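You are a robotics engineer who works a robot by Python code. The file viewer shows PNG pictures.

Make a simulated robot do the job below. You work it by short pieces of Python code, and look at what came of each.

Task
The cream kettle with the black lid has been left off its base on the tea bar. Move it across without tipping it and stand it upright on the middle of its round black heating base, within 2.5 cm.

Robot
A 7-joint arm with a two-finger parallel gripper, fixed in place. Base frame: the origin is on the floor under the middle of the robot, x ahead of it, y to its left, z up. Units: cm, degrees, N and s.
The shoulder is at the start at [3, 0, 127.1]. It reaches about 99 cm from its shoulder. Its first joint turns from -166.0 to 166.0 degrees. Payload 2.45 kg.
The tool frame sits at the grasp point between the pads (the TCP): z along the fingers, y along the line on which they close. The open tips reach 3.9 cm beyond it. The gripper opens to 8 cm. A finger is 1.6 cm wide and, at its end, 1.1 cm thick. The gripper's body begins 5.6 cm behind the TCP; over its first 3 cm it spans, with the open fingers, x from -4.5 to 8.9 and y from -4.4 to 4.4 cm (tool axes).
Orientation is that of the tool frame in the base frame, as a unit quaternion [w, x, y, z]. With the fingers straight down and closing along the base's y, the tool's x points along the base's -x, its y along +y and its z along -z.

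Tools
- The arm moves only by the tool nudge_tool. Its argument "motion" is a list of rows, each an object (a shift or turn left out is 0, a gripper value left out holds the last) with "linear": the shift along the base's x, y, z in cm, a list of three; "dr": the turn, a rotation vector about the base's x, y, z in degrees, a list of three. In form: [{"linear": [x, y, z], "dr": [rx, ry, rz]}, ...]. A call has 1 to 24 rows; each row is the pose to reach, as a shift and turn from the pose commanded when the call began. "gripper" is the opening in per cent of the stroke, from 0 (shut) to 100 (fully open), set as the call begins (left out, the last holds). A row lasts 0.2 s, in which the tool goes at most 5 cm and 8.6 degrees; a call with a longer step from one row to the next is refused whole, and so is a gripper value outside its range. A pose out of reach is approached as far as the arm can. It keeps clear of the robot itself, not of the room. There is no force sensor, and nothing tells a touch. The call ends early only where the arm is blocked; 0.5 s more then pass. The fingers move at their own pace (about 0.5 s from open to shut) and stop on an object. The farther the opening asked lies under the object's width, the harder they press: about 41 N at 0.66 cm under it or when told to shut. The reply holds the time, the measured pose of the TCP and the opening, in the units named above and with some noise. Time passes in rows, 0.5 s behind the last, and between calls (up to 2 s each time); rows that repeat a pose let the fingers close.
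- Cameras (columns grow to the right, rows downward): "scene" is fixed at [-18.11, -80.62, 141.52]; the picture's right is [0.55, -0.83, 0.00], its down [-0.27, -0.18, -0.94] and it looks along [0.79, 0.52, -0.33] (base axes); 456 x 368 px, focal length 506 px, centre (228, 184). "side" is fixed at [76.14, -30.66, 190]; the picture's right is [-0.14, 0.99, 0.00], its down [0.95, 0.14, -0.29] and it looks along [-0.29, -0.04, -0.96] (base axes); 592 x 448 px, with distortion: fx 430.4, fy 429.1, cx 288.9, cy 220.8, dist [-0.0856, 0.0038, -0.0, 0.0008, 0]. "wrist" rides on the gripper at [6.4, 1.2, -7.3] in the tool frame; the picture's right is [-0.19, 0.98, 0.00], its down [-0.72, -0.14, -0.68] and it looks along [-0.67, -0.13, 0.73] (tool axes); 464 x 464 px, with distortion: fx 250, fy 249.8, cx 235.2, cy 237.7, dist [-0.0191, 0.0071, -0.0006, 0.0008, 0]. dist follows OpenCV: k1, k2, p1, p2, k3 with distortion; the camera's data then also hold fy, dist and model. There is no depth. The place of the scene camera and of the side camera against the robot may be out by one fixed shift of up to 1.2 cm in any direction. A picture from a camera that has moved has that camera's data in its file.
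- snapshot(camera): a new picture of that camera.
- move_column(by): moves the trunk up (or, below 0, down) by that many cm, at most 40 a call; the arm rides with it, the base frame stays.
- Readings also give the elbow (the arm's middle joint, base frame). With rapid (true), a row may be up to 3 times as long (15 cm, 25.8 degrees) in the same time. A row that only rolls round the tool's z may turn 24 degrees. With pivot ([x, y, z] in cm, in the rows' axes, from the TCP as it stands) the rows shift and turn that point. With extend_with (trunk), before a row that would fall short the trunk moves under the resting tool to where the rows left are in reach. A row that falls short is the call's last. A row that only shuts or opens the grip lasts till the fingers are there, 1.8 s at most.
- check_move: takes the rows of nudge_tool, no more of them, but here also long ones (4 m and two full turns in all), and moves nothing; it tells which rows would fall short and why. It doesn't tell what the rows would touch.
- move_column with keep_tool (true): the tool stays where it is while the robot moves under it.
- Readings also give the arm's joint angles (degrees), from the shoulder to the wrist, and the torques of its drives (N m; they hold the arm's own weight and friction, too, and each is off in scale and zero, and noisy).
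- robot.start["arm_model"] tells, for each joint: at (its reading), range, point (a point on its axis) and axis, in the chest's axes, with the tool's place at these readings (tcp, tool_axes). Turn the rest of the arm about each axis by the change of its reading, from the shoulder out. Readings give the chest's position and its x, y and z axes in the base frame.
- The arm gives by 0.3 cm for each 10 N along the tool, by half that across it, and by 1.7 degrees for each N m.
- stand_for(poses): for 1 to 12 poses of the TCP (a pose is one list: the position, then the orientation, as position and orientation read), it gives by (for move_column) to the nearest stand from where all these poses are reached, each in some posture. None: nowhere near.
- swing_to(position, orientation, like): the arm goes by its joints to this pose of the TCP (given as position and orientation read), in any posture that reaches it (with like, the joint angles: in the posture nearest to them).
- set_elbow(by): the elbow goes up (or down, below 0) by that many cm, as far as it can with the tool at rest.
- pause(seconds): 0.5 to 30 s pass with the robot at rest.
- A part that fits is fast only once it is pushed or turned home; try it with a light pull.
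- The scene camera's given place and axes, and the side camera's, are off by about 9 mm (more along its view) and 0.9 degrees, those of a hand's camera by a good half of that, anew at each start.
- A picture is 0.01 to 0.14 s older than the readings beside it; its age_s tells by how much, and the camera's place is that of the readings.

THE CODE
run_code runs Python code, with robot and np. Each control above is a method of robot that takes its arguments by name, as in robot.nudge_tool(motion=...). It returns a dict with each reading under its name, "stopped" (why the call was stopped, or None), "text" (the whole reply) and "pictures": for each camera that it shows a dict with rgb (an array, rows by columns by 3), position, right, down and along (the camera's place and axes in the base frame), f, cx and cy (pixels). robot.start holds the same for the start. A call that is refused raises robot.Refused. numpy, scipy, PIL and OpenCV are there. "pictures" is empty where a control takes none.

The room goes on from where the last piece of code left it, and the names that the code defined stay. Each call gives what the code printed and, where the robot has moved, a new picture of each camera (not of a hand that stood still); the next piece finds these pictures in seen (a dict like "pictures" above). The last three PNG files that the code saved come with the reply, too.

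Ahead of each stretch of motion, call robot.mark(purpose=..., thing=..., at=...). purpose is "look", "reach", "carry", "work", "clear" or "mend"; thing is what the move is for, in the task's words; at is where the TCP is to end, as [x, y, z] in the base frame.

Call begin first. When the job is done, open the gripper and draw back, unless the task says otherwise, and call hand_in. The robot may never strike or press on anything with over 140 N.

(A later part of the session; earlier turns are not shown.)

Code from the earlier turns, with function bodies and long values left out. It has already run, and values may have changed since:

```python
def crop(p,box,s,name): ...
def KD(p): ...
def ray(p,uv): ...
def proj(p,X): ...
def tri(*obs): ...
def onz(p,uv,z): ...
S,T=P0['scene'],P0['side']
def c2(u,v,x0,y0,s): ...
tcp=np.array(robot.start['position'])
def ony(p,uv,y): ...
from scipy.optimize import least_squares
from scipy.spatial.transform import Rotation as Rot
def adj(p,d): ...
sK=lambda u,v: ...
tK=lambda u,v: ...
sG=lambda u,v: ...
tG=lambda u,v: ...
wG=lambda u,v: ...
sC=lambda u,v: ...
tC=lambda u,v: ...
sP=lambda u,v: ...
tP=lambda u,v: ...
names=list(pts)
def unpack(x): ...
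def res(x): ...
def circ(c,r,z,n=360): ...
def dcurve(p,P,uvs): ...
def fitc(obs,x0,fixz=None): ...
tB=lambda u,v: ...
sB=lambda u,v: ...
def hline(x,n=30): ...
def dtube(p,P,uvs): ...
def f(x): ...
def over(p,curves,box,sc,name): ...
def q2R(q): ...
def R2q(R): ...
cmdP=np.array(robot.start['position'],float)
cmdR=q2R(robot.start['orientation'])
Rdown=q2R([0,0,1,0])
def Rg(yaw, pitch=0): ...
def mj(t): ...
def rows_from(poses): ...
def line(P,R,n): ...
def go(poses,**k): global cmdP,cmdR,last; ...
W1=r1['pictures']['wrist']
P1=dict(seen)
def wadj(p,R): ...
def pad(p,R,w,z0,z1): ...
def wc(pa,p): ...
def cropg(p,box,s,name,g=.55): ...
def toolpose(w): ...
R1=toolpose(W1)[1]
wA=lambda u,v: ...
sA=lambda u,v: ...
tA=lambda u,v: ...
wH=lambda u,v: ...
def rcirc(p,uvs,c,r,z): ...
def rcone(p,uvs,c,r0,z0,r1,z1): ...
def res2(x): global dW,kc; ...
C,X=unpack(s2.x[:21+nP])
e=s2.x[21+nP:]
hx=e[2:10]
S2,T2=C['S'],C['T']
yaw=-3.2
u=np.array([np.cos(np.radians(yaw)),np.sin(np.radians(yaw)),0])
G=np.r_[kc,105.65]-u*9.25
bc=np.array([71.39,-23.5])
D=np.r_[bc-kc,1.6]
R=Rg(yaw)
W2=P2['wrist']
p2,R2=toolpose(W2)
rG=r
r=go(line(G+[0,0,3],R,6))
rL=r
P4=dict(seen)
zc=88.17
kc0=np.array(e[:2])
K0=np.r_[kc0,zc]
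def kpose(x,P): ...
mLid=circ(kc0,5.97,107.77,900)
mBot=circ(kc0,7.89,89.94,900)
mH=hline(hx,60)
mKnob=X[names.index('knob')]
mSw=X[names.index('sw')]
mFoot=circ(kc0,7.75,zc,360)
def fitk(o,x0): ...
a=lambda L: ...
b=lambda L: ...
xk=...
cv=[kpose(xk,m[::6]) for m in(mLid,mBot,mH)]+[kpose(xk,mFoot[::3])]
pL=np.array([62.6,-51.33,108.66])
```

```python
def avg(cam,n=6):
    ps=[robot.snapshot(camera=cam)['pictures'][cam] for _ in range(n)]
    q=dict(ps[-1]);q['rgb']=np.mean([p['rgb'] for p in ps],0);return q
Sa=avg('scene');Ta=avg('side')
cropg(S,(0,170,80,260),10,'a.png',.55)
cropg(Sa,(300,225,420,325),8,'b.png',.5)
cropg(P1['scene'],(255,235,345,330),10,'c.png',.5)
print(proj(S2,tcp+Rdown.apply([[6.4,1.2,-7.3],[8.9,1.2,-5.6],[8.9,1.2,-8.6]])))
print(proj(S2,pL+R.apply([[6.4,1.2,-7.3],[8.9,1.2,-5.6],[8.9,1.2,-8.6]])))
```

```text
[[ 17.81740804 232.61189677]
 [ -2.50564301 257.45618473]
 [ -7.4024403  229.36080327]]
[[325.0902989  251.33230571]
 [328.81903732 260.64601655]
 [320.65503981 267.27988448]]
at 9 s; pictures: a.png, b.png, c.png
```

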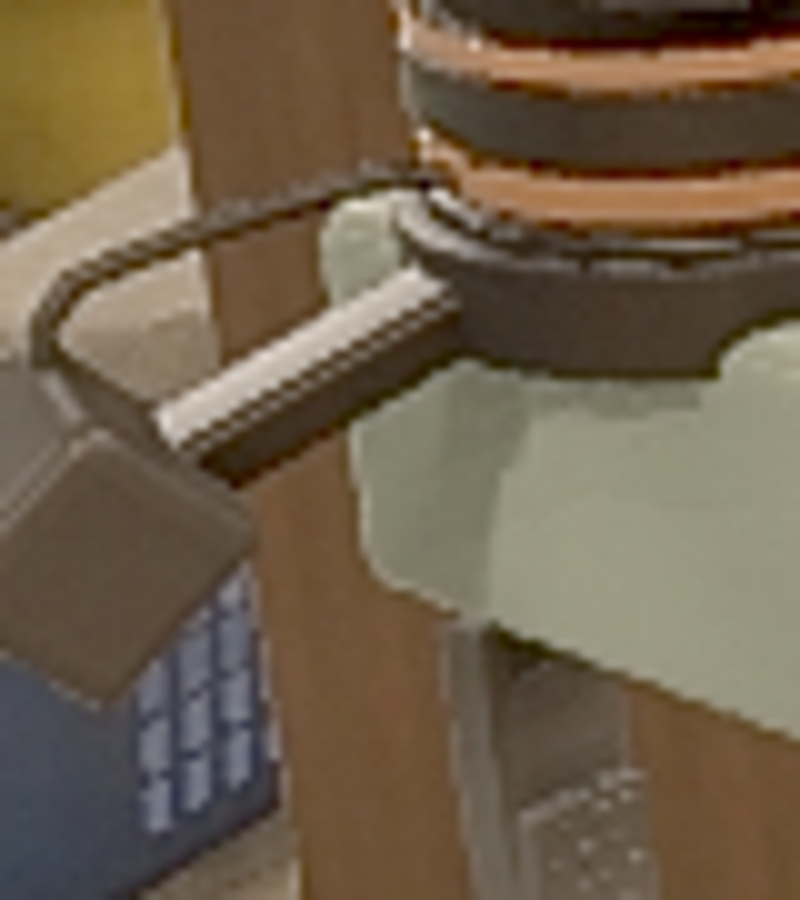

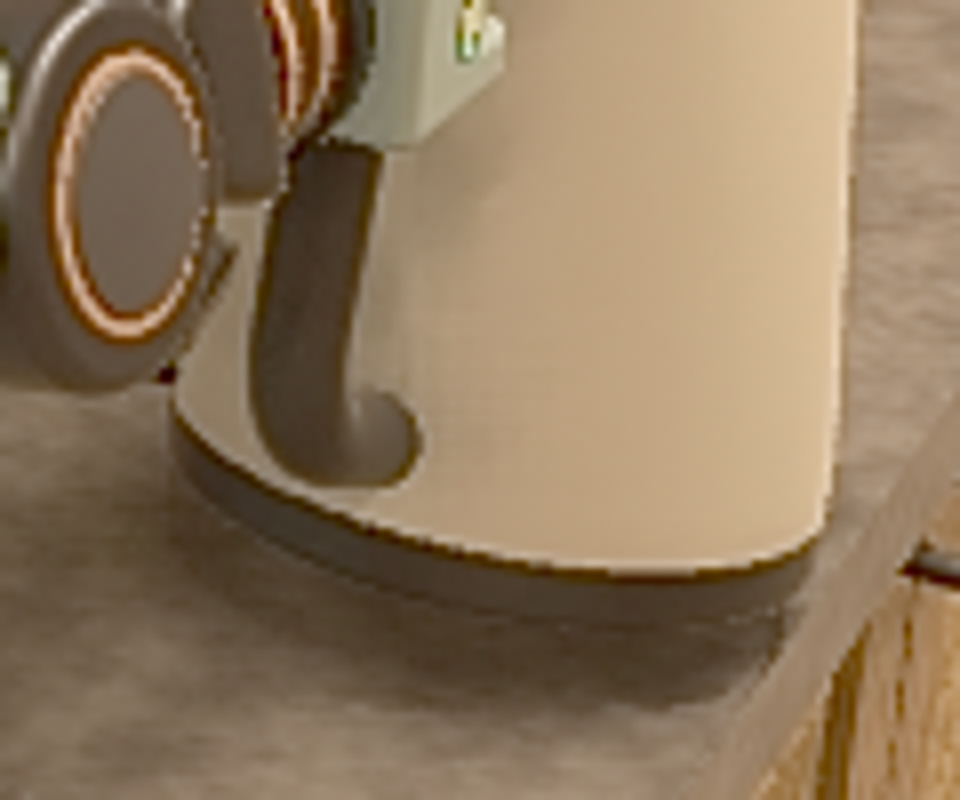

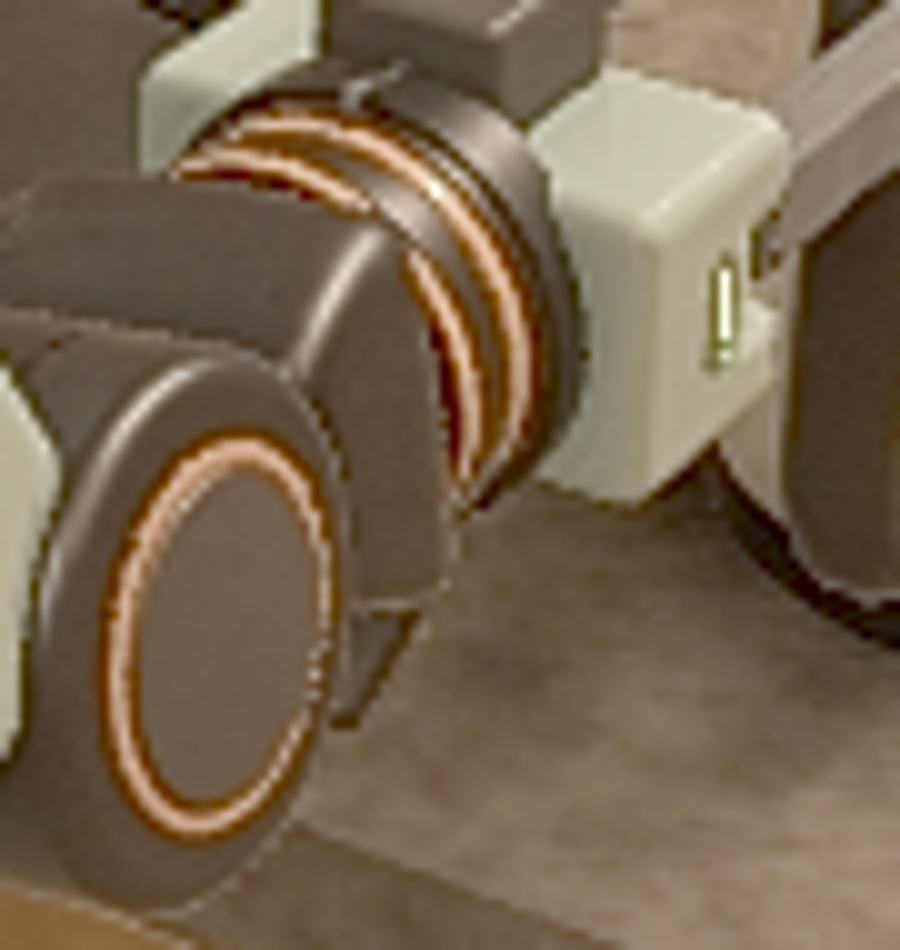

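```python
from scipy.ndimage import map_coordinates
def edge(p,v,u0,u1):
    g=np.asarray(p['rgb'],float).sum(2)[v-1:v+2].mean(0)[u0:u1];d=np.abs(np.diff(g));i=d.argmax();w=d[max(i-2,0):i+3];return (u0+.5+(np.arange(max(i-2,0),max(i-2,0)+len(w))*w).sum()/w.sum(),v)
def plane(p,uvs):
    D=np.array([ray(p,q)[1] for q in uvs]);n=np.linalg.svd(D)[2][-1];return n*np.sign(n[1]),np.array(p['position'])
W1a=wadj(W1,R1);W2a=wadj(W2,R2)
L1=[edge(W1,v,int(174+v*.26)-6,int(174+v*.26)+7) for v in range(4,100,8)];R1e=[edge(W1,v,int(224+v*.19)-6,int(224+v*.19)+7) for v in range(4,100,8)]
L2=[edge(W2,v,int(57+v*.53)-10,int(57+v*.53)+11) for v in range(4,170,12)];R2e=[edge(W2,v,int(216+v*.2)-10,int(216+v*.2)+11) for v in range(4,150,12)]
pl=[plane(W1a,L1),plane(W1a,R1e),plane(W2a,L2),plane(W2a,R2e)]
for z in (100.5,102,103.5):
    A=np.array([[n[0],n[1],-s] for (n,o),s in zip(pl,(1,-1,1,-1))]);B=np.array([n@o-n[2]*z for n,o in pl])
    x=np.linalg.lstsq(A,B,rcond=None)[0];print(z,x.round(2),(A@x-B).round(2))
am=robot.start['arm_model']
def fk(q):
    Rr=Rot.identity();t=np.zeros(3);pts_=[];ax=[]
    for i in range(7):
        p=Rr.apply(am['point'][i])+t;a_=Rr.apply(am['axis'][i]);pts_.append(p);ax.append(a_)
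        Q=Rot.from_rotvec(a_*np.radians(q[i]-am['at'][i]));Rr=Q*Rr;t=Q.apply(t-p)+p
    return Rr.apply(am['tcp'])+t,np.array(pts_),np.array(ax)
tp,pp,ax=fk(rL['joint angles']);print(tp+rL['chest position'])
for arm in (0,7.8):
    print(arm,[round(float(-np.cross((tp+[arm,0,0]-pp[i])/100,[0,0,-10])@ax[i]),2) for i in range(7)])
print(np.array(rL['joint torques'])-[-0.45,-20.89,9.23,-0.72,0.26,1.46,0.06]);print(np.array(rL['joint torques'])-rG['joint torques'])
```

```text
100.5 [ 60.26 -51.17   1.19] [-0.01  0.07  0.01 -0.07]
102 [ 60.4  -51.19   1.21] [-0.01  0.07  0.01 -0.07]
103.5 [ 60.54 -51.21   1.23] [-0.01  0.07  0.01 -0.07]
[ 62.61814896 -51.32370882 108.71437649]
0 [-0.0, -5.74, 5.37, -1.03, 0.24, 1.98, 0.0]
7.8 [-0.0, -5.83, 6.15, -1.1, 0.37, 2.74, 0.04]
[-0.73 -4.88  5.11 -1.02  0.23  3.11  0.15]
[-1.63 -3.6   5.1   0.7  -0.07  3.34  0.15]
at 9 s; pictures: none, as the robot has not moved
```

```python
piv=cmdP+R.apply([0,0,-2.0])
def at_piv(pv,pitch,yw=yaw):
    Rr=Rg(yw,pitch);return (pv-Rr.apply([0,0,-2.0]),Rr)
path=[at_piv(piv,12*mj(i/7)) for i in range(1,8)]
ck=robot.check_move(motion=rows_from(path+[at_piv(piv+[0,0,2]+D*[t,t,0],12) for t in(.25,.5,.75,1)]+[at_piv(piv+D-[0,0,3],12)]))['text'];print(ck)
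if ck.startswith('every'):
    robot.mark(purpose='carry',thing='cream kettle',at=[float(v) for v in G+D])
    r=go(path)
```

```text
every row is in reach
t: 11.2
position: [62.5, -51.35, 109.06]
orientation: [0.776, 0.021, 0.63, -0.023]
grip_width: 2.41
joint angles: [83.8, 93.8, 61.6, 73.0, 83.4, 40.8, -169.5]
joint torques: [-0.66, -26.53, 15.65, -0.96, 0.51, 5.5, 0.22]
elbow: [10.71, -39.89, 122.74]
joints allow a turn about the tool's z of: [340.0, 0.0]
trunk travel left (down, up): [-30.0, 24.0]
chest position: [0.17, -0.04, 127.07]
chest axes: [[1.0, -0.0003, -0.001], [0.0003, 1.0, 0.0007], [0.001, -0.0007, 1.0]]
at 11 s; pictures: scene, wrist, side
```

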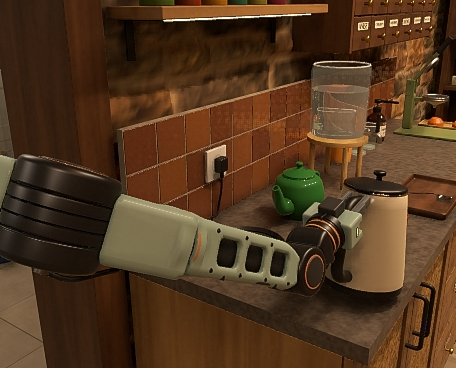

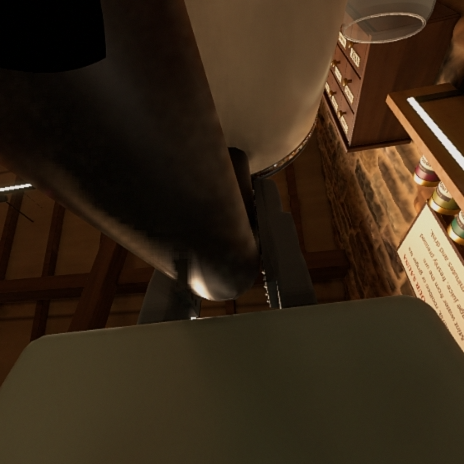

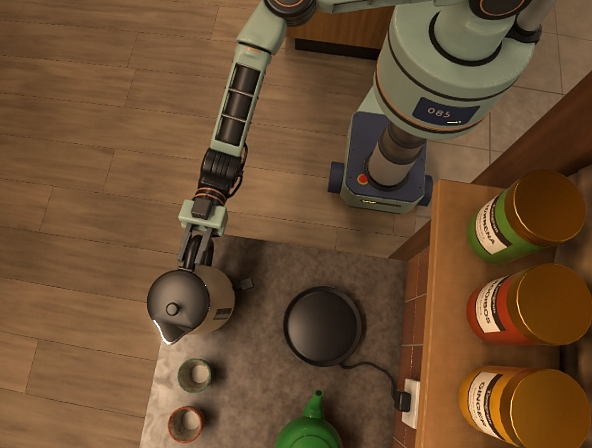

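```python
r5=r;P5=dict(seen);Sa=avg('scene');Ta=avg('side')
cropg(Sa,(305,160,425,325),6,'a.png',.7)
cropg(Ta,(135,215,265,355),7,'b.png',.7)
cropg(P5['wrist'],(0,0,464,464),2,'c.png',.5)
```

```text
at 11 s; pictures: a.png, b.png, c.png
```

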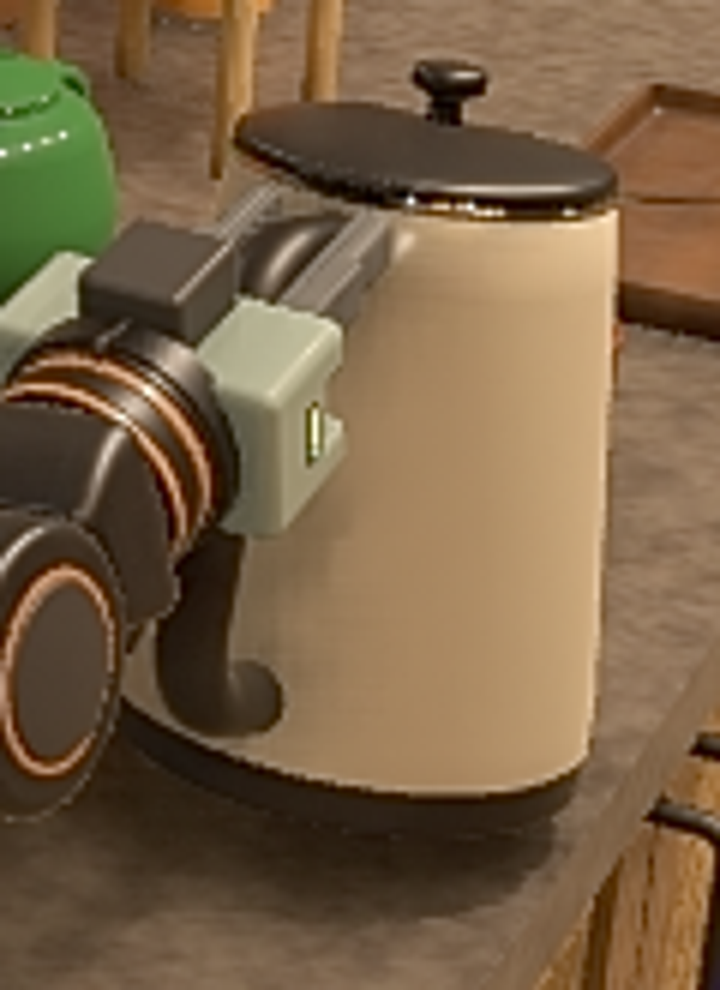

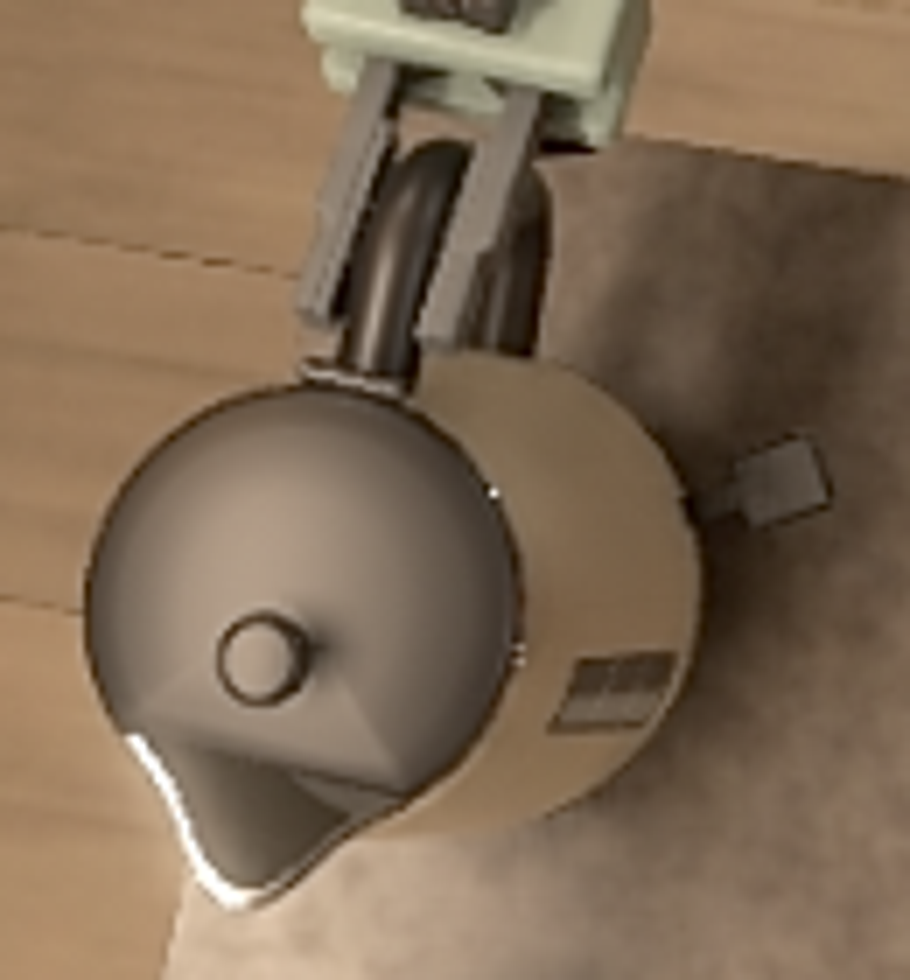

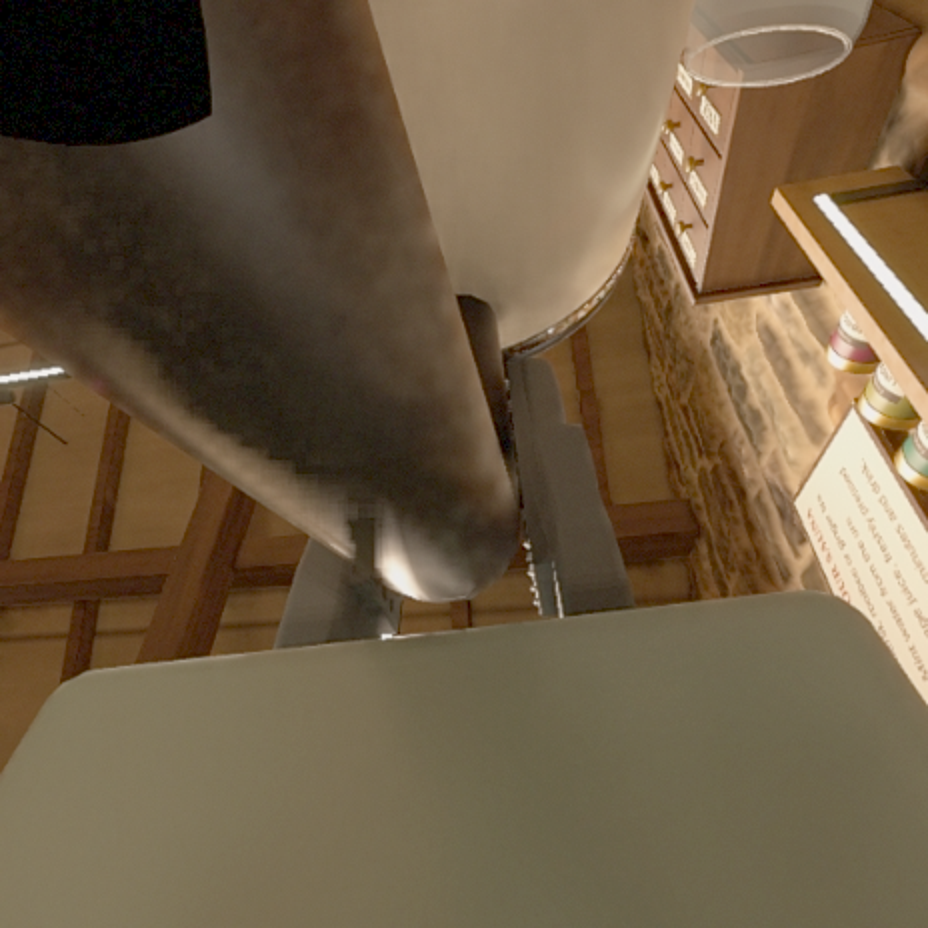

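```python
xk5=fitk([('knob',S2,a([(450,73)])[0]),('knob',T2,b([(261,659)])[0]),('sw',T2,b([(824,466)])[0]),
 ('lid',S2,a([(236,135),(618,182),(520,205),(380,195),(330,103)])),('lid',T2,b([(85,600),(300,382),(524,590),(150,440),(460,443),(472,735)])),
 ('bot',S2,a([(130,705),(200,745),(330,783),(470,795),(582,763)])),('bot',T2,b([(701,580),(620,400),(520,355),(620,770),(520,822),(420,838)])),
 ('h',S2,a([(157,640),(168,705),(225,736),(243,550),(232,630)]))],xk)
p5,R5=toolpose(P5['wrist']);print(p5,np.degrees((R5*R.inv()).as_rotvec()),cmdP)
print('kettle foot centre in tool',R5.inv().apply(xk5[:3]-p5))
print(R5.inv().apply(kpose(xk5,hline(hx,5))-p5).round(2)[:30:2])
tp,pp,ax=fk(r5['joint angles'])
print([round(float(-np.cross((tp+[8.3,0,0]-pp[i])/100,[0,0,-10])@ax[i]),2) for i in range(7)])
print(np.array(r5['joint torques'])-[-0.45,-20.89,9.23,-0.72,0.26,1.46,0.06])
```

```text
pose [ 69.46 -51.66  90.12   0.88   7.57  -0.14] res 0.43 foot z 89.09 91.15
[ 62.51035846 -51.27356329 109.22247242] [ -0.57864235 -11.82037108  -0.25345839] [ 62.63514103 -51.25535965 109.06582338]
kettle foot centre in tool [ 2.01254943e+01 -5.48510225e-03  2.89815678e+00]
[[ 1.47 -0.1   3.65]
 [ 0.67 -0.1   1.39]
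 [-0.12 -0.1  -0.86]
 [-0.22 -0.1  -1.51]
 [ 0.35 -0.09 -2.8 ]
 [ 0.9  -0.09 -3.17]
 [ 1.68 -0.09 -3.5 ]
 [ 2.47 -0.08 -3.83]
 [ 3.26 -0.08 -4.17]
 [ 4.05 -0.07 -4.5 ]
 [ 4.84 -0.07 -4.84]
 [ 5.63 -0.06 -5.17]
 [ 6.42 -0.06 -5.51]
 [ 7.21 -0.05 -5.84]
 [ 8.   -0.05 -6.18]]
[-0.0, -5.82, 6.17, -0.51, 0.37, 2.77, 0.05]
[-0.21 -5.64  6.42 -0.24  0.25  4.04  0.16]
at 11 s; pictures: none, as the robot has not moved
```

```python
print('cup',onz(T2,(196,375),95),onz(T2,(196,358.5),95))
Ft=cmdR.inv().apply(xk5[:3]-cmdP)
F0=xk5[:3].copy();F1=np.r_[bc,93.6]
def at_foot(F,pitch,yw=yaw):
    Rr=Rg(yw,pitch);return (np.array(F)-Rr.apply(Ft),Rr)
n=18;path=[]
for i in range(1,n+1):
    s_=mj(i/n);w=mj(min(i/8,1))
    F=F0+(F1-F0)*[.5*s_+.5*w,s_,w]
    path.append(at_foot(F,12+7.6*w))
print(np.array([p for p,_ in path]).round(1)[[0,3,7,12,17]])
end=at_foot(np.r_[bc,89.7],19.6)
ck=robot.check_move(motion=rows_from(path+[end,(end[0]-u*10-[0,0,1],end[1])]))['text'];print(ck)
```

```text
cup [ 85.9  -48.75  95.  ] [ 82.58 -49.41  95.  ]
[[ 62.6 -51.  109.2]
 [ 62.  -47.6 110.3]
 [ 61.6 -39.4 111.5]
 [ 61.9 -28.3 111.5]
 [ 62.1 -23.  111.5]]
would fall short: row 20 (row 20: joint 6, 7 at its end (1 is at the shoulder); short by 5.7 cm and 0.0 degrees; another posture of the arm reaches the last pose; with extend_with the robot looks for a place from which the rows are in reach)
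at 11 s; pictures: scene, wrist, side
```

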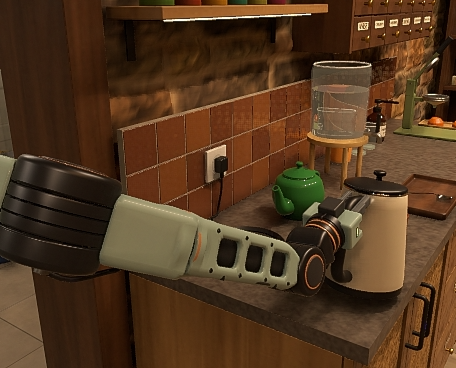

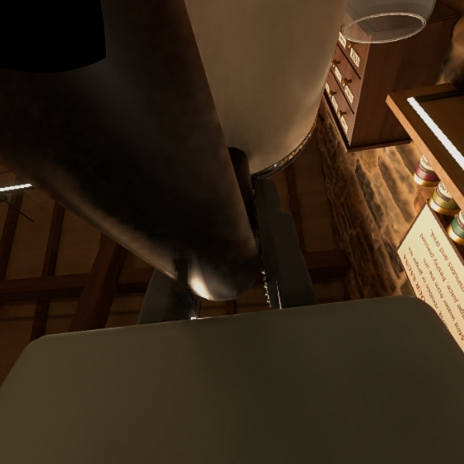

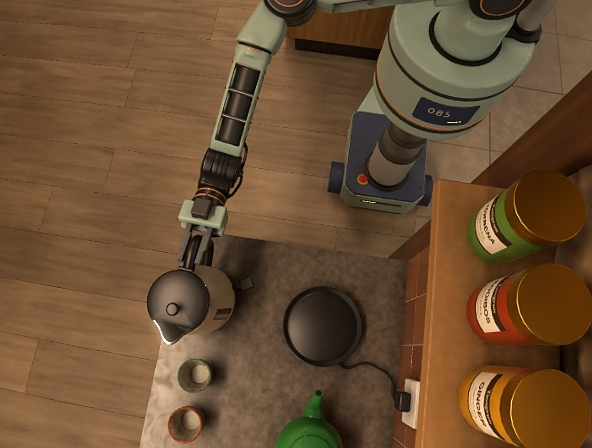

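```python
TA=np.array(am['tool_axes']).T
def fkR(q):
    Rr=Rot.identity();t=np.zeros(3);P_=[]
    for i in range(7):
        p=Rr.apply(am['point'][i])+t;a_=Rr.apply(am['axis'][i]);P_.append(p)
        Q=Rot.from_rotvec(a_*np.radians(q[i]-am['at'][i]));Rr=Q*Rr;t=Q.apply(t-p)+p
    ch=np.array([0.05,-0.05,127.05])
    return Rr.apply(am['tcp'])+t+ch,Rr*Rot.from_matrix(TA),np.array(P_)+ch
lo=np.array(am['range'])[:,0]+2;hi=np.array(am['range'])[:,1]-2
def ik(P,Rr,q0):
    def f(q):
        p,Rq,_=fkR(q);return np.r_[(p-P)*3,np.degrees((Rq*Rr.inv()).as_rotvec())*2,(q-q0)*.02]
    s=least_squares(f,np.clip(q0,lo+.01,hi-.01),bounds=(lo,hi));return s.x,np.abs(s.fun[:6]).max()
def mkpath(yw1,n=18):
    out=[]
    for i in range(1,n+1):
        s_=mj(i/n);w=mj(min(i/8,1))
        out.append(at_foot(F0+(F1-F0)*[.5*s_+.5*w,s_,w],12+7.6*w,yaw+(yw1-yaw)*s_))
    return out
for yw1 in(-3.2,10,20,30):
    q=np.array(r5['joint angles']);uu=np.array([np.cos(np.radians(yw1)),np.sin(np.radians(yw1)),0])
    end=at_foot(np.r_[bc,89.7],19.6,yw1)
    ps=mkpath(yw1)+[end,(end[0]-uu*5-[0,0,.5],end[1]),(end[0]-uu*11-[0,0,1],end[1])]
    print('yaw',yw1,robot.check_move(motion=rows_from(ps))['text'])
    for i,(P,Rr) in enumerate(ps):
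        q,er=ik(P,Rr,q)
        if i in(5,9,17,18,20):print('  ',i,q.round(0),round(er,2),'elbow',fkR(q)[2][3].round(0),'wrist',fkR(q)[2][5].round(0))
```

```text
yaw -3.2 would fall short: row 20, 21 (row 20: joint 6, 7 at its end (1 is at the shoulder); short by 0.6 cm and 0.0 degrees; another posture of the arm reaches the last pose; with extend_with the robot looks for a place from which the rows are in reach)
   5 [  92.  116.   88.   85.   55.   23. -170.] 2.63 elbow [  6. -37. 109.] wrist [ 42. -44. 105.]
   9 [  93.  116.   86.   92.   54.   22. -170.] 15.18 elbow [  5. -37. 109.] wrist [ 43. -40. 105.]
   17 [  92.  116.   84.   99.   52.   18. -170.] 30.73 elbow [  6. -36. 109.] wrist [ 43. -34. 107.]
   18 [  91.  116.   80.   96.   53.   24. -170.] 31.6 elbow [  6. -36. 109.] wrist [ 43. -34. 103.]
   20 [ 113.  116.   70.  114.   48.   22. -170.] 29.29 elbow [ -8. -34. 108.] wrist [ 30. -33. 102.]
yaw 10 would fall short: row 21 (row 21: joint 6, 7 at its end (1 is at the shoulder); short by 3.3 cm and 0.0 degrees; another posture of the arm reaches the last pose; with extend_with the robot looks for a place from which the rows are in reach)
   5 [  91.  111.   82.   84.   60.   28. -170.] 0.01 elbow [  6. -38. 112.] wrist [ 42. -44. 105.]
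   9 [  93.  116.   85.   93.   54.   23. -170.] 3.09 elbow [  5. -36. 109.] wrist [ 43. -39. 105.]
   17 [  91.  116.   82.  100.   53.   22. -170.] 10.17 elbow [  6. -36. 109.] wrist [ 44. -32. 105.]
   18 [  90.  116.   78.   96.   53.   27. -170.] 10.89 elbow [  7. -36. 109.] wrist [ 44. -33. 101.]
   20 [ 108.  116.   69.  109.   49.   28. -170.] 6.85 elbow [ -5. -35. 108.] wrist [ 32. -33. 100.]
yaw 20 every row is in reach
   5 [  89.  101.   71.   81.   71.   39. -170.] 0.01 elbow [  8. -39. 118.] wrist [ 42. -46. 105.]
   9 [  89.  104.   73.   89.   66.   37. -170.] 0.0 elbow [  7. -39. 116.] wrist [ 43. -40. 105.]
   17 [  87.  106.   73.   97.   62.   34. -170.] 0.0 elbow [  9. -38. 115.] wrist [ 45. -33. 105.]
   18 [  86.  108.   71.   93.   60.   37. -170.] 0.0 elbow [  9. -38. 113.] wrist [ 45. -33. 101.]
   20 [  99.  104.   63.  101.   55.   44. -166.] 0.0 elbow [  0. -39. 116.] wrist [ 34. -37. 100.]
yaw 30 every row is in reach
   5 [  85.   94.   61.   79.   78.   48. -167.] 0.0 elbow [ 10. -40. 123.] wrist [ 42. -47. 105.]
   9 [  83.   92.   59.   84.   73.   52. -164.] 0.0 elbow [ 11. -40. 124.] wrist [ 44. -43. 105.]
   17 [  78.   90.   58.   87.   67.   56. -159.] 0.0 elbow [ 15. -39. 125.] wrist [ 47. -38. 105.]
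   18 [  76.   94.   56.   84.   66.   58. -159.] 0.0 elbow [ 16. -38. 122.] wrist [ 47. -38. 101.]
   20 [  87.   91.   50.   88.   61.   65. -157.] 0.0 elbow [  8. -40. 124.] wrist [ 37. -43. 100.]
at 11 s; pictures: scene, wrist, side
```

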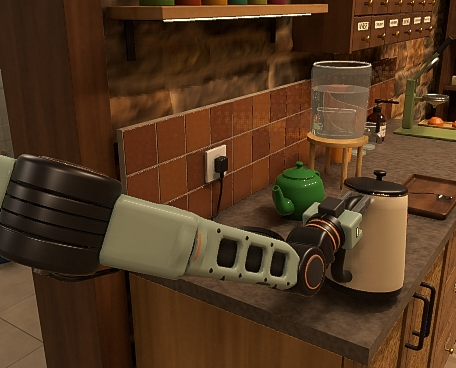

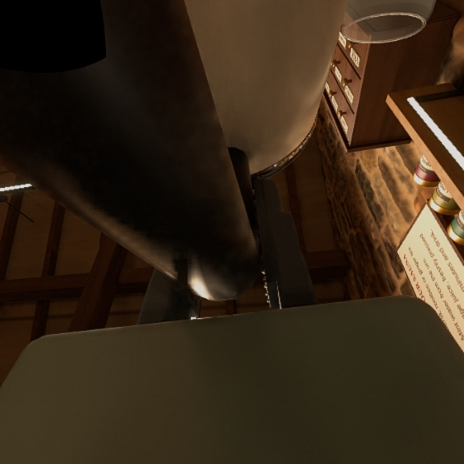

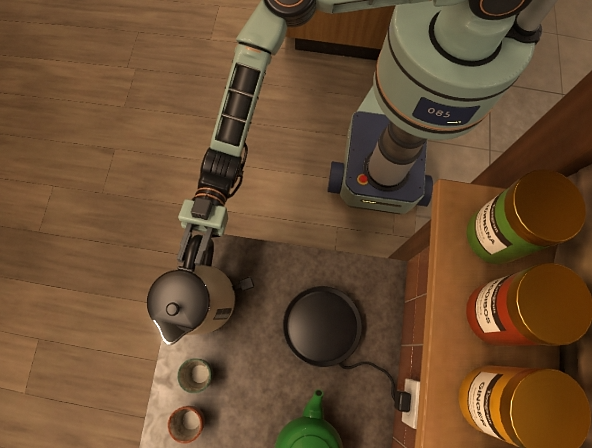

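```python
yw1=24.0;n=18;path=[]
for i in range(1,n+1):
    s_=mj(i/n);w=mj(min(i/8,1));sy=mj(min(i/15,1))
    path.append(at_foot(F0+(F1-F0)*[.5*s_+.5*w,s_,w],12+7.6*w,yaw+(yw1-yaw)*sy))
q=np.array(r5['joint angles']);ers=[]
for P,Rr in path:
    q,er=ik(P,Rr,q);ers.append(er)
print(max(ers),q.round(0))
uu=np.array([np.cos(np.radians(yw1)),np.sin(np.radians(yw1)),0]);end=at_foot(np.r_[bc,89.7],19.6,yw1)
ck=robot.check_move(motion=rows_from(path+[end,(end[0]-uu*11-[0,0,1],end[1])]))['text'];print(ck)
if ck.startswith('every') and max(ers)<.1:
    robot.mark(purpose='carry',thing='cream kettle',at=[float(v) for v in end[0]])
    r=go(path)
```

```text
0.0011437334769466582 [  81.   93.   60.   93.   74.   50. -169.]
every row is in reach
t: 15.7
position: [62.76, -27.11, 111.59]
orientation: [0.798, -0.12, 0.566, 0.171]
grip_width: 2.41
joint angles: [81.0, 92.4, 60.6, 93.7, 73.4, 49.4, -169.1]
joint torques: [-0.06, -21.71, 15.96, 1.54, 0.64, 5.53, 0.18]
elbow: [12.83, -39.44, 123.27]
joints allow a turn about the tool's z of: [340.0, -30.0]
trunk travel left (down, up): [-30.0, 24.0]
chest position: [0.2, -0.01, 127.06]
chest axes: [[1.0, -0.0001, -0.0012], [0.0001, 1.0, 0.0004], [0.0012, -0.0004, 1.0]]
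at 16 s; pictures: scene, wrist, side
```

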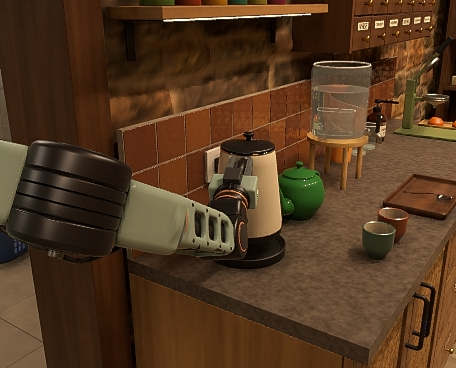

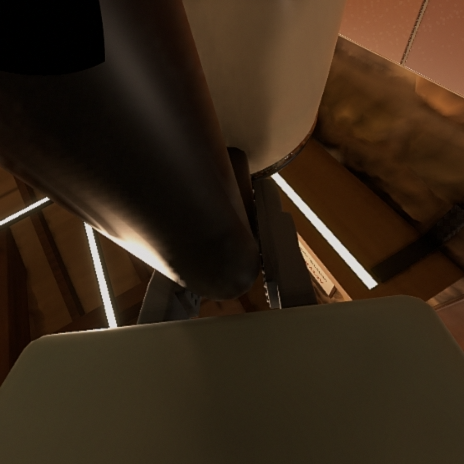

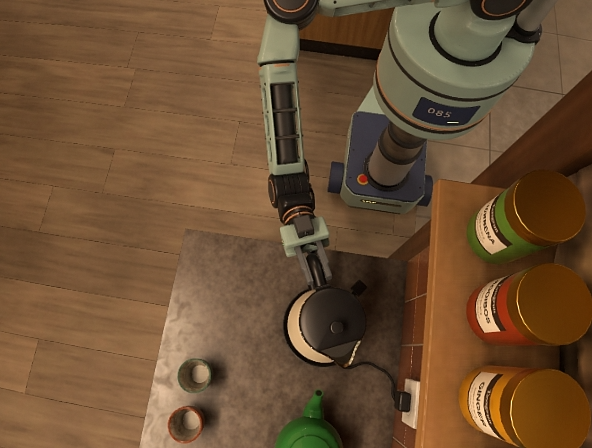

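```python
r6=r;P6=dict(seen);Sa=avg('scene');Ta=avg('side')
xp=np.r_[F1,0,0,27.2]
cv=[kpose(xp,m[::8]) for m in(mLid,mBot)]+[circ(bc,8.93,90.47,100),kpose(xp,mKnob[None]),kpose(xp,mSw[None])]
over(wc(S2,Sa),cv,(195,120,305,280),6,'a.png')
over(wc(T2,Ta),cv,(270,255,385,380),8,'b.png')
cropg(Ta,(270,255,385,380),8,'c.png',.6)
```

```text
at 16 s; pictures: a.png, b.png, c.png
```

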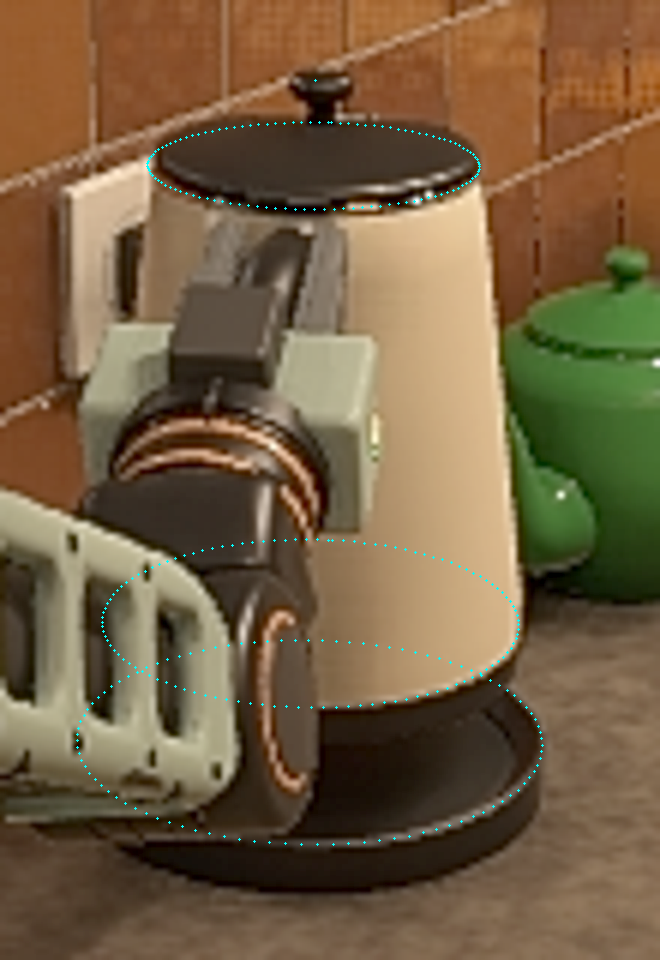

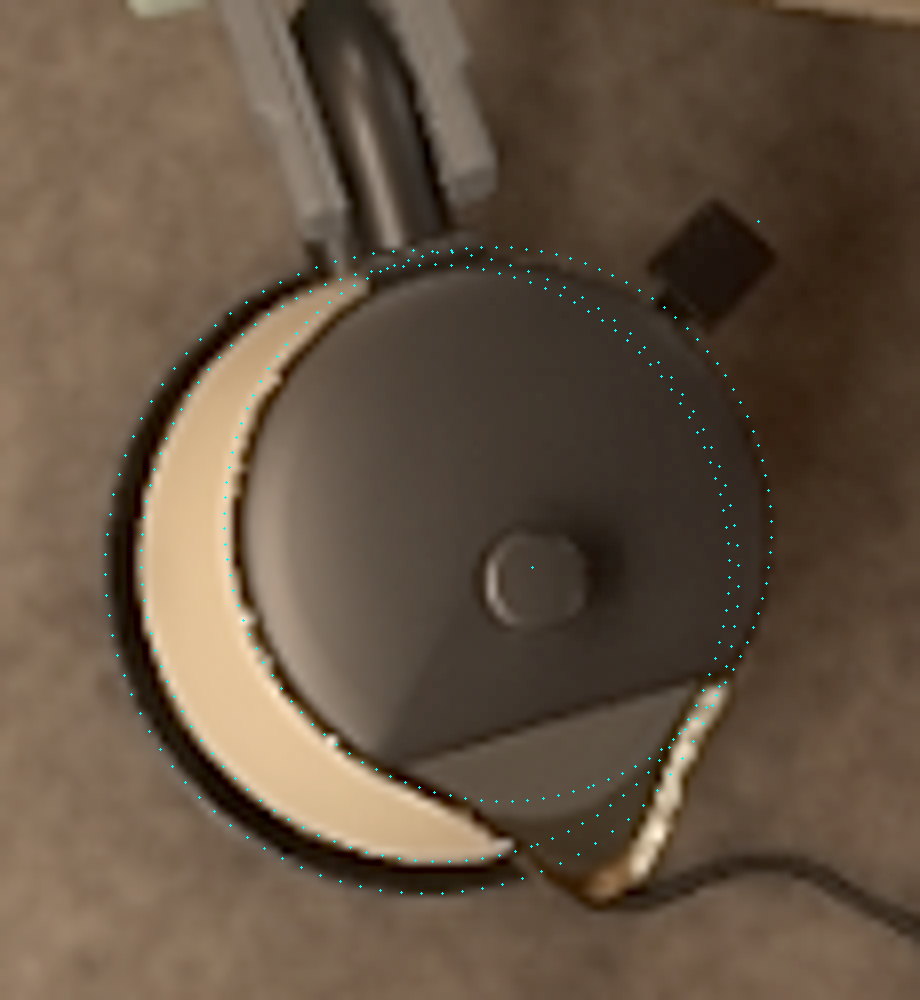

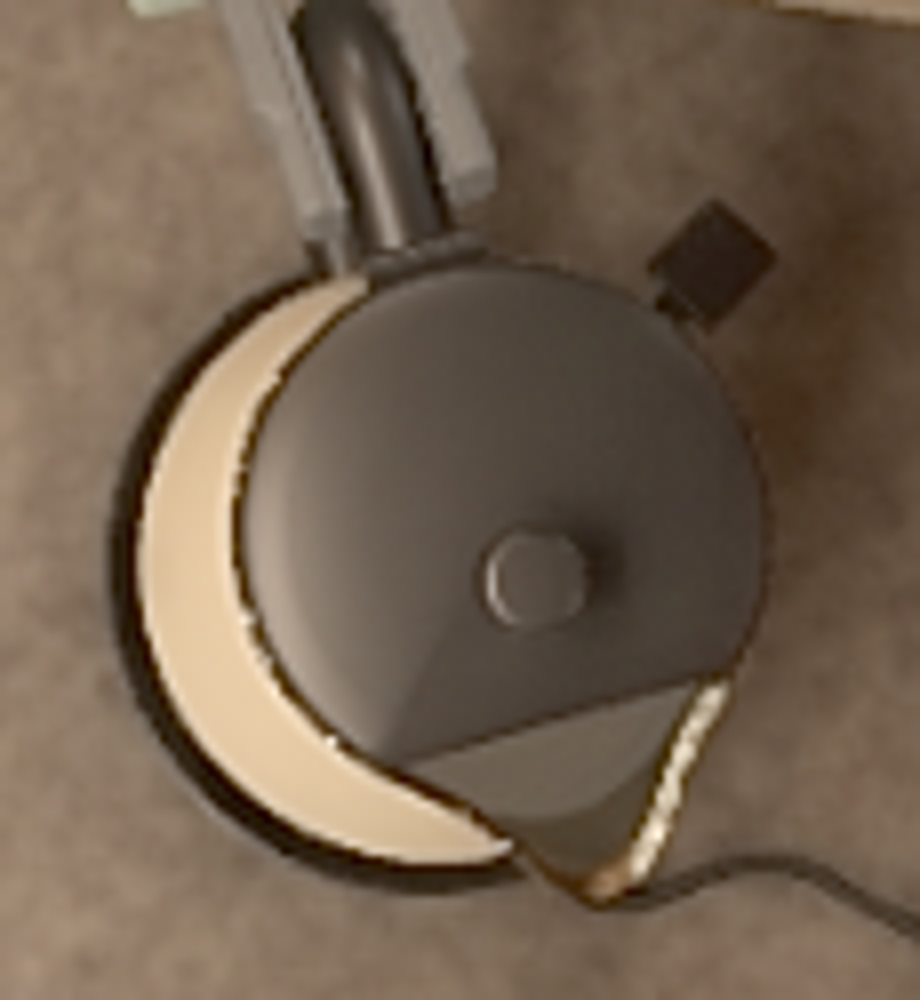

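```python
end=at_foot(np.r_[bc+[-.1,0],89.65],20.0,yw1)
robot.mark(purpose='carry',thing='cream kettle',at=[float(v) for v in end[0]])
r=go(line(end[0],end[1],9))
```

```text
t: 17.7
position: [62.6, -27.32, 107.74]
orientation: [0.802, -0.118, 0.56, 0.171]
grip_width: 2.41
joint angles: [79.9, 96.0, 58.3, 90.1, 70.9, 52.5, -169.1]
joint torques: [-0.14, -20.79, 14.18, 1.52, 0.42, 4.54, 0.01]
elbow: [13.23, -38.87, 120.91]
joints allow a turn about the tool's z of: [340.0, -20.0]
trunk travel left (down, up): [-30.0, 24.0]
chest position: [0.17, -0.02, 127.07]
chest axes: [[1.0, -0.0002, -0.001], [0.0002, 1.0, 0.0005], [0.001, -0.0005, 1.0]]
at 18 s; pictures: scene, wrist, side
```

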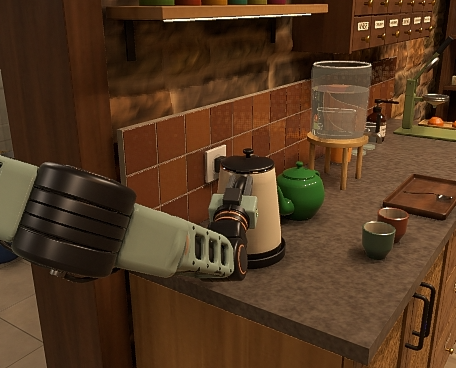

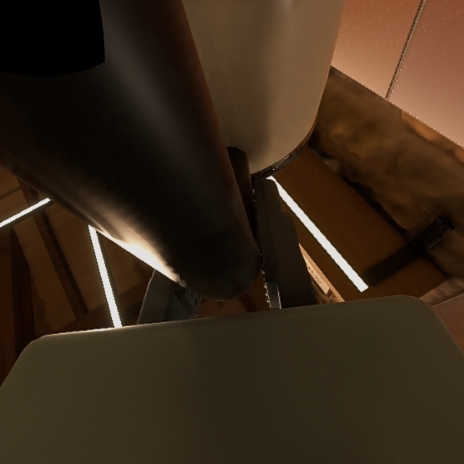

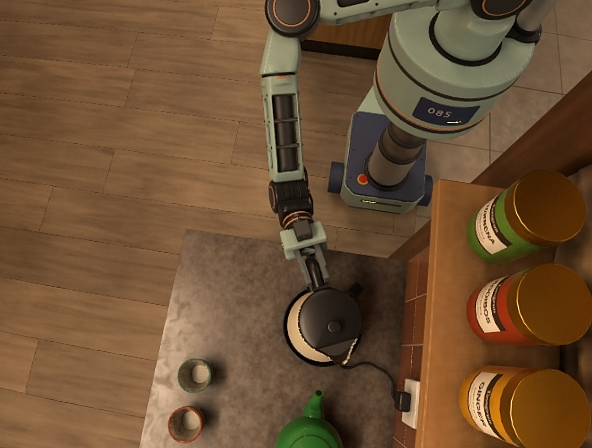

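```python
r7=r;P7=dict(seen);Sa=avg('scene');Ta=avg('side')
xp=np.r_[bc,89.7,0,0,27.2]
cv=[kpose(xp,m[::8]) for m in(mLid,mBot)]+[circ(bc,8.93,90.47,100),kpose(xp,mKnob[None]),kpose(xp,mSw[None])]
over(wc(S2,Sa),cv,(195,135,305,280),6,'a.png')
over(wc(T2,Ta),cv,(270,255,385,380),8,'b.png')
cropg(Sa,(235,225,295,275),14,'c.png',.5)
print(toolpose(P7['wrist'])[0],cmdP)
```

```text
[ 62.59372796 -27.41398535 107.79188327] [ 62.68306049 -27.30544126 107.46034355]
at 18 s; pictures: a.png, b.png, c.png
```

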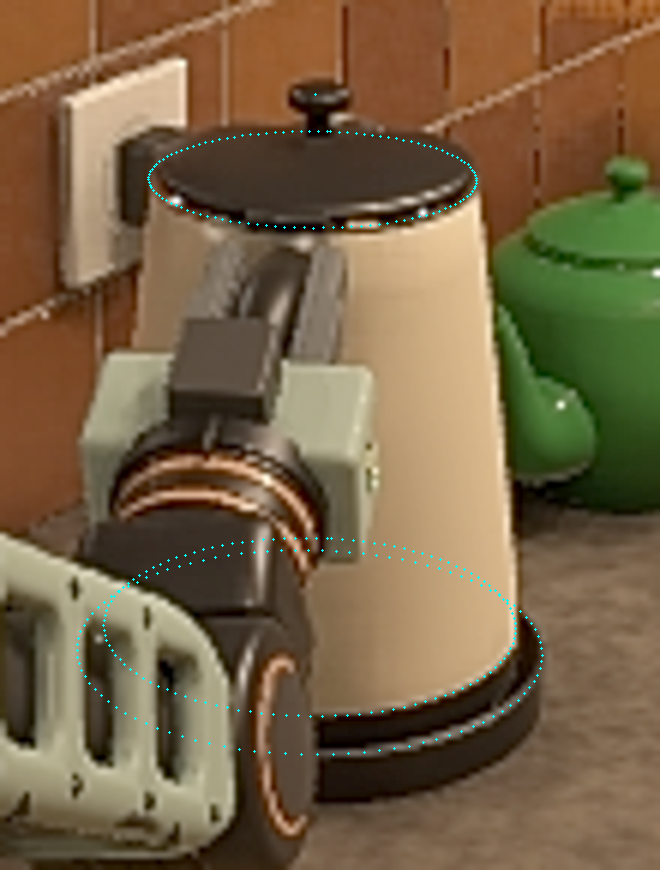

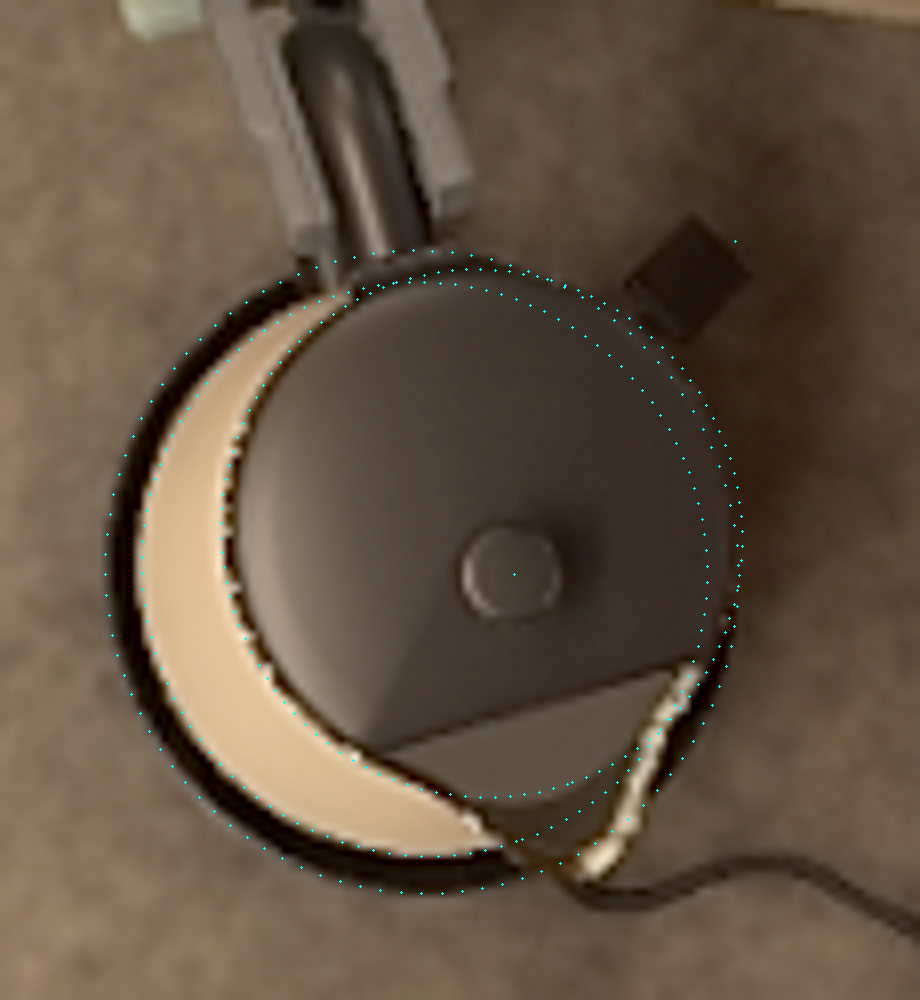

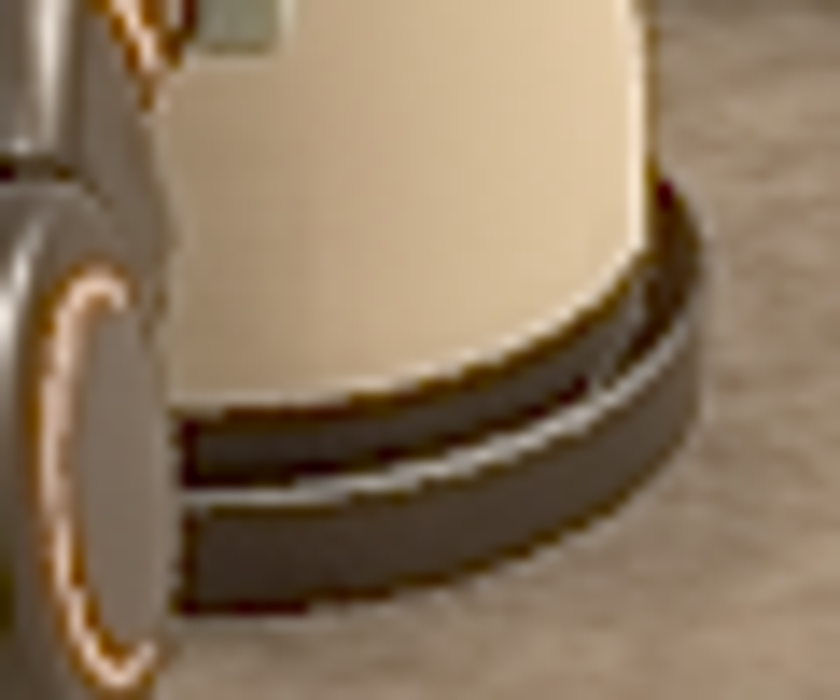

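```python
tgt=cmdP-[0,0,.4]
robot.mark(purpose='carry',thing='cream kettle',at=[float(v) for v in tgt])
r=go(line(tgt,cmdR,3))
```

```text
t: 18.5
position: [62.52, -27.28, 107.78]
orientation: [0.803, -0.119, 0.559, 0.171]
grip_width: 2.41
joint angles: [79.8, 96.2, 58.3, 89.9, 70.8, 52.8, -169.1]
joint torques: [-1.22, -17.57, 9.61, 1.47, 0.0, 1.98, 0.06]
elbow: [13.5, -38.7, 120.6]
joints allow a turn about the tool's z of: [340.0, -20.0]
trunk travel left (down, up): [-30.0, 24.0]
chest position: [0.13, -0.04, 127.06]
chest axes: [[1.0, -0.0002, -0.0002], [0.0002, 1.0, 0.0002], [0.0002, -0.0002, 1.0]]
at 19 s; pictures: scene, wrist, side
```

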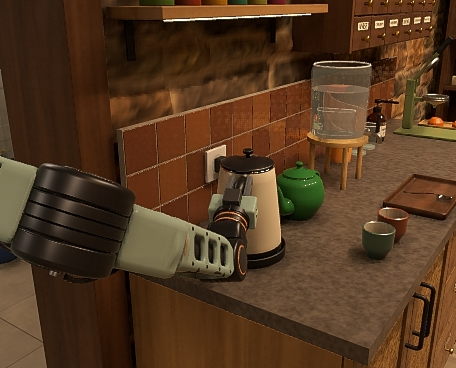

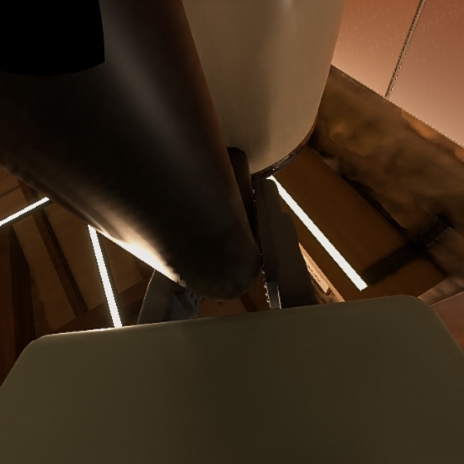

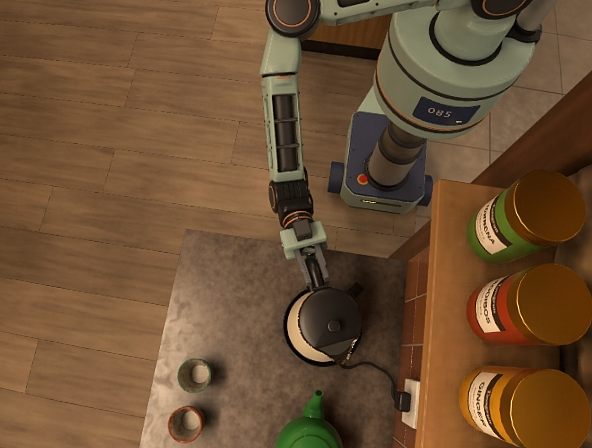

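```python
back=cmdP-uu*14+[0,0,1.0];Rb=Rg(yw1,14)
print(robot.check_move(motion=rows_from([(back,Rb)]))['text'])
robot.mark(purpose='clear',thing='cream kettle',at=[float(v) for v in back])
r=go([(cmdP.copy(),cmdR)],gripper=100)
if r['grip_width']>5:
    r=go(line(back,Rb,9))
```

```text
every row is in reach
t: 20.4
position: [62.7, -27.21, 107.18]
orientation: [0.8, -0.119, 0.562, 0.172]
grip_width: 8.0
joint angles: [79.6, 96.4, 58.0, 89.5, 70.7, 52.6, -168.9]
joint torques: [-0.06, -18.58, 9.47, 1.01, 0.35, 1.38, 0.09]
elbow: [13.59, -38.82, 120.32]
joints allow a turn about the tool's z of: [340.0, -20.0]
trunk travel left (down, up): [-30.0, 24.0]
chest position: [0.12, -0.04, 127.05]
chest axes: [[1.0, 0.0017, -0.0004], [-0.0017, 1.0, 0.0002], [0.0004, -0.0002, 1.0]]
t: 22.6
position: [49.81, -32.9, 108.14]
orientation: [0.772, -0.127, 0.601, 0.162]
grip_width: 8.0
joint angles: [95.2, 86.9, 51.2, 101.8, 65.0, 55.0, -164.5]
joint torques: [-0.36, -17.5, 8.84, 0.78, 0.24, 1.59, 0.11]
elbow: [2.6, -40.65, 126.54]
joints allow a turn about the tool's z of: [340.0, -50.0]
trunk travel left (down, up): [-30.0, 24.0]
chest position: [0.14, -0.04, 127.05]
chest axes: [[1.0, 0.0002, -0.0003], [-0.0002, 1.0, 0.0002], [0.0003, -0.0002, 1.0]]
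at 23 s; pictures: scene, wrist, side
```

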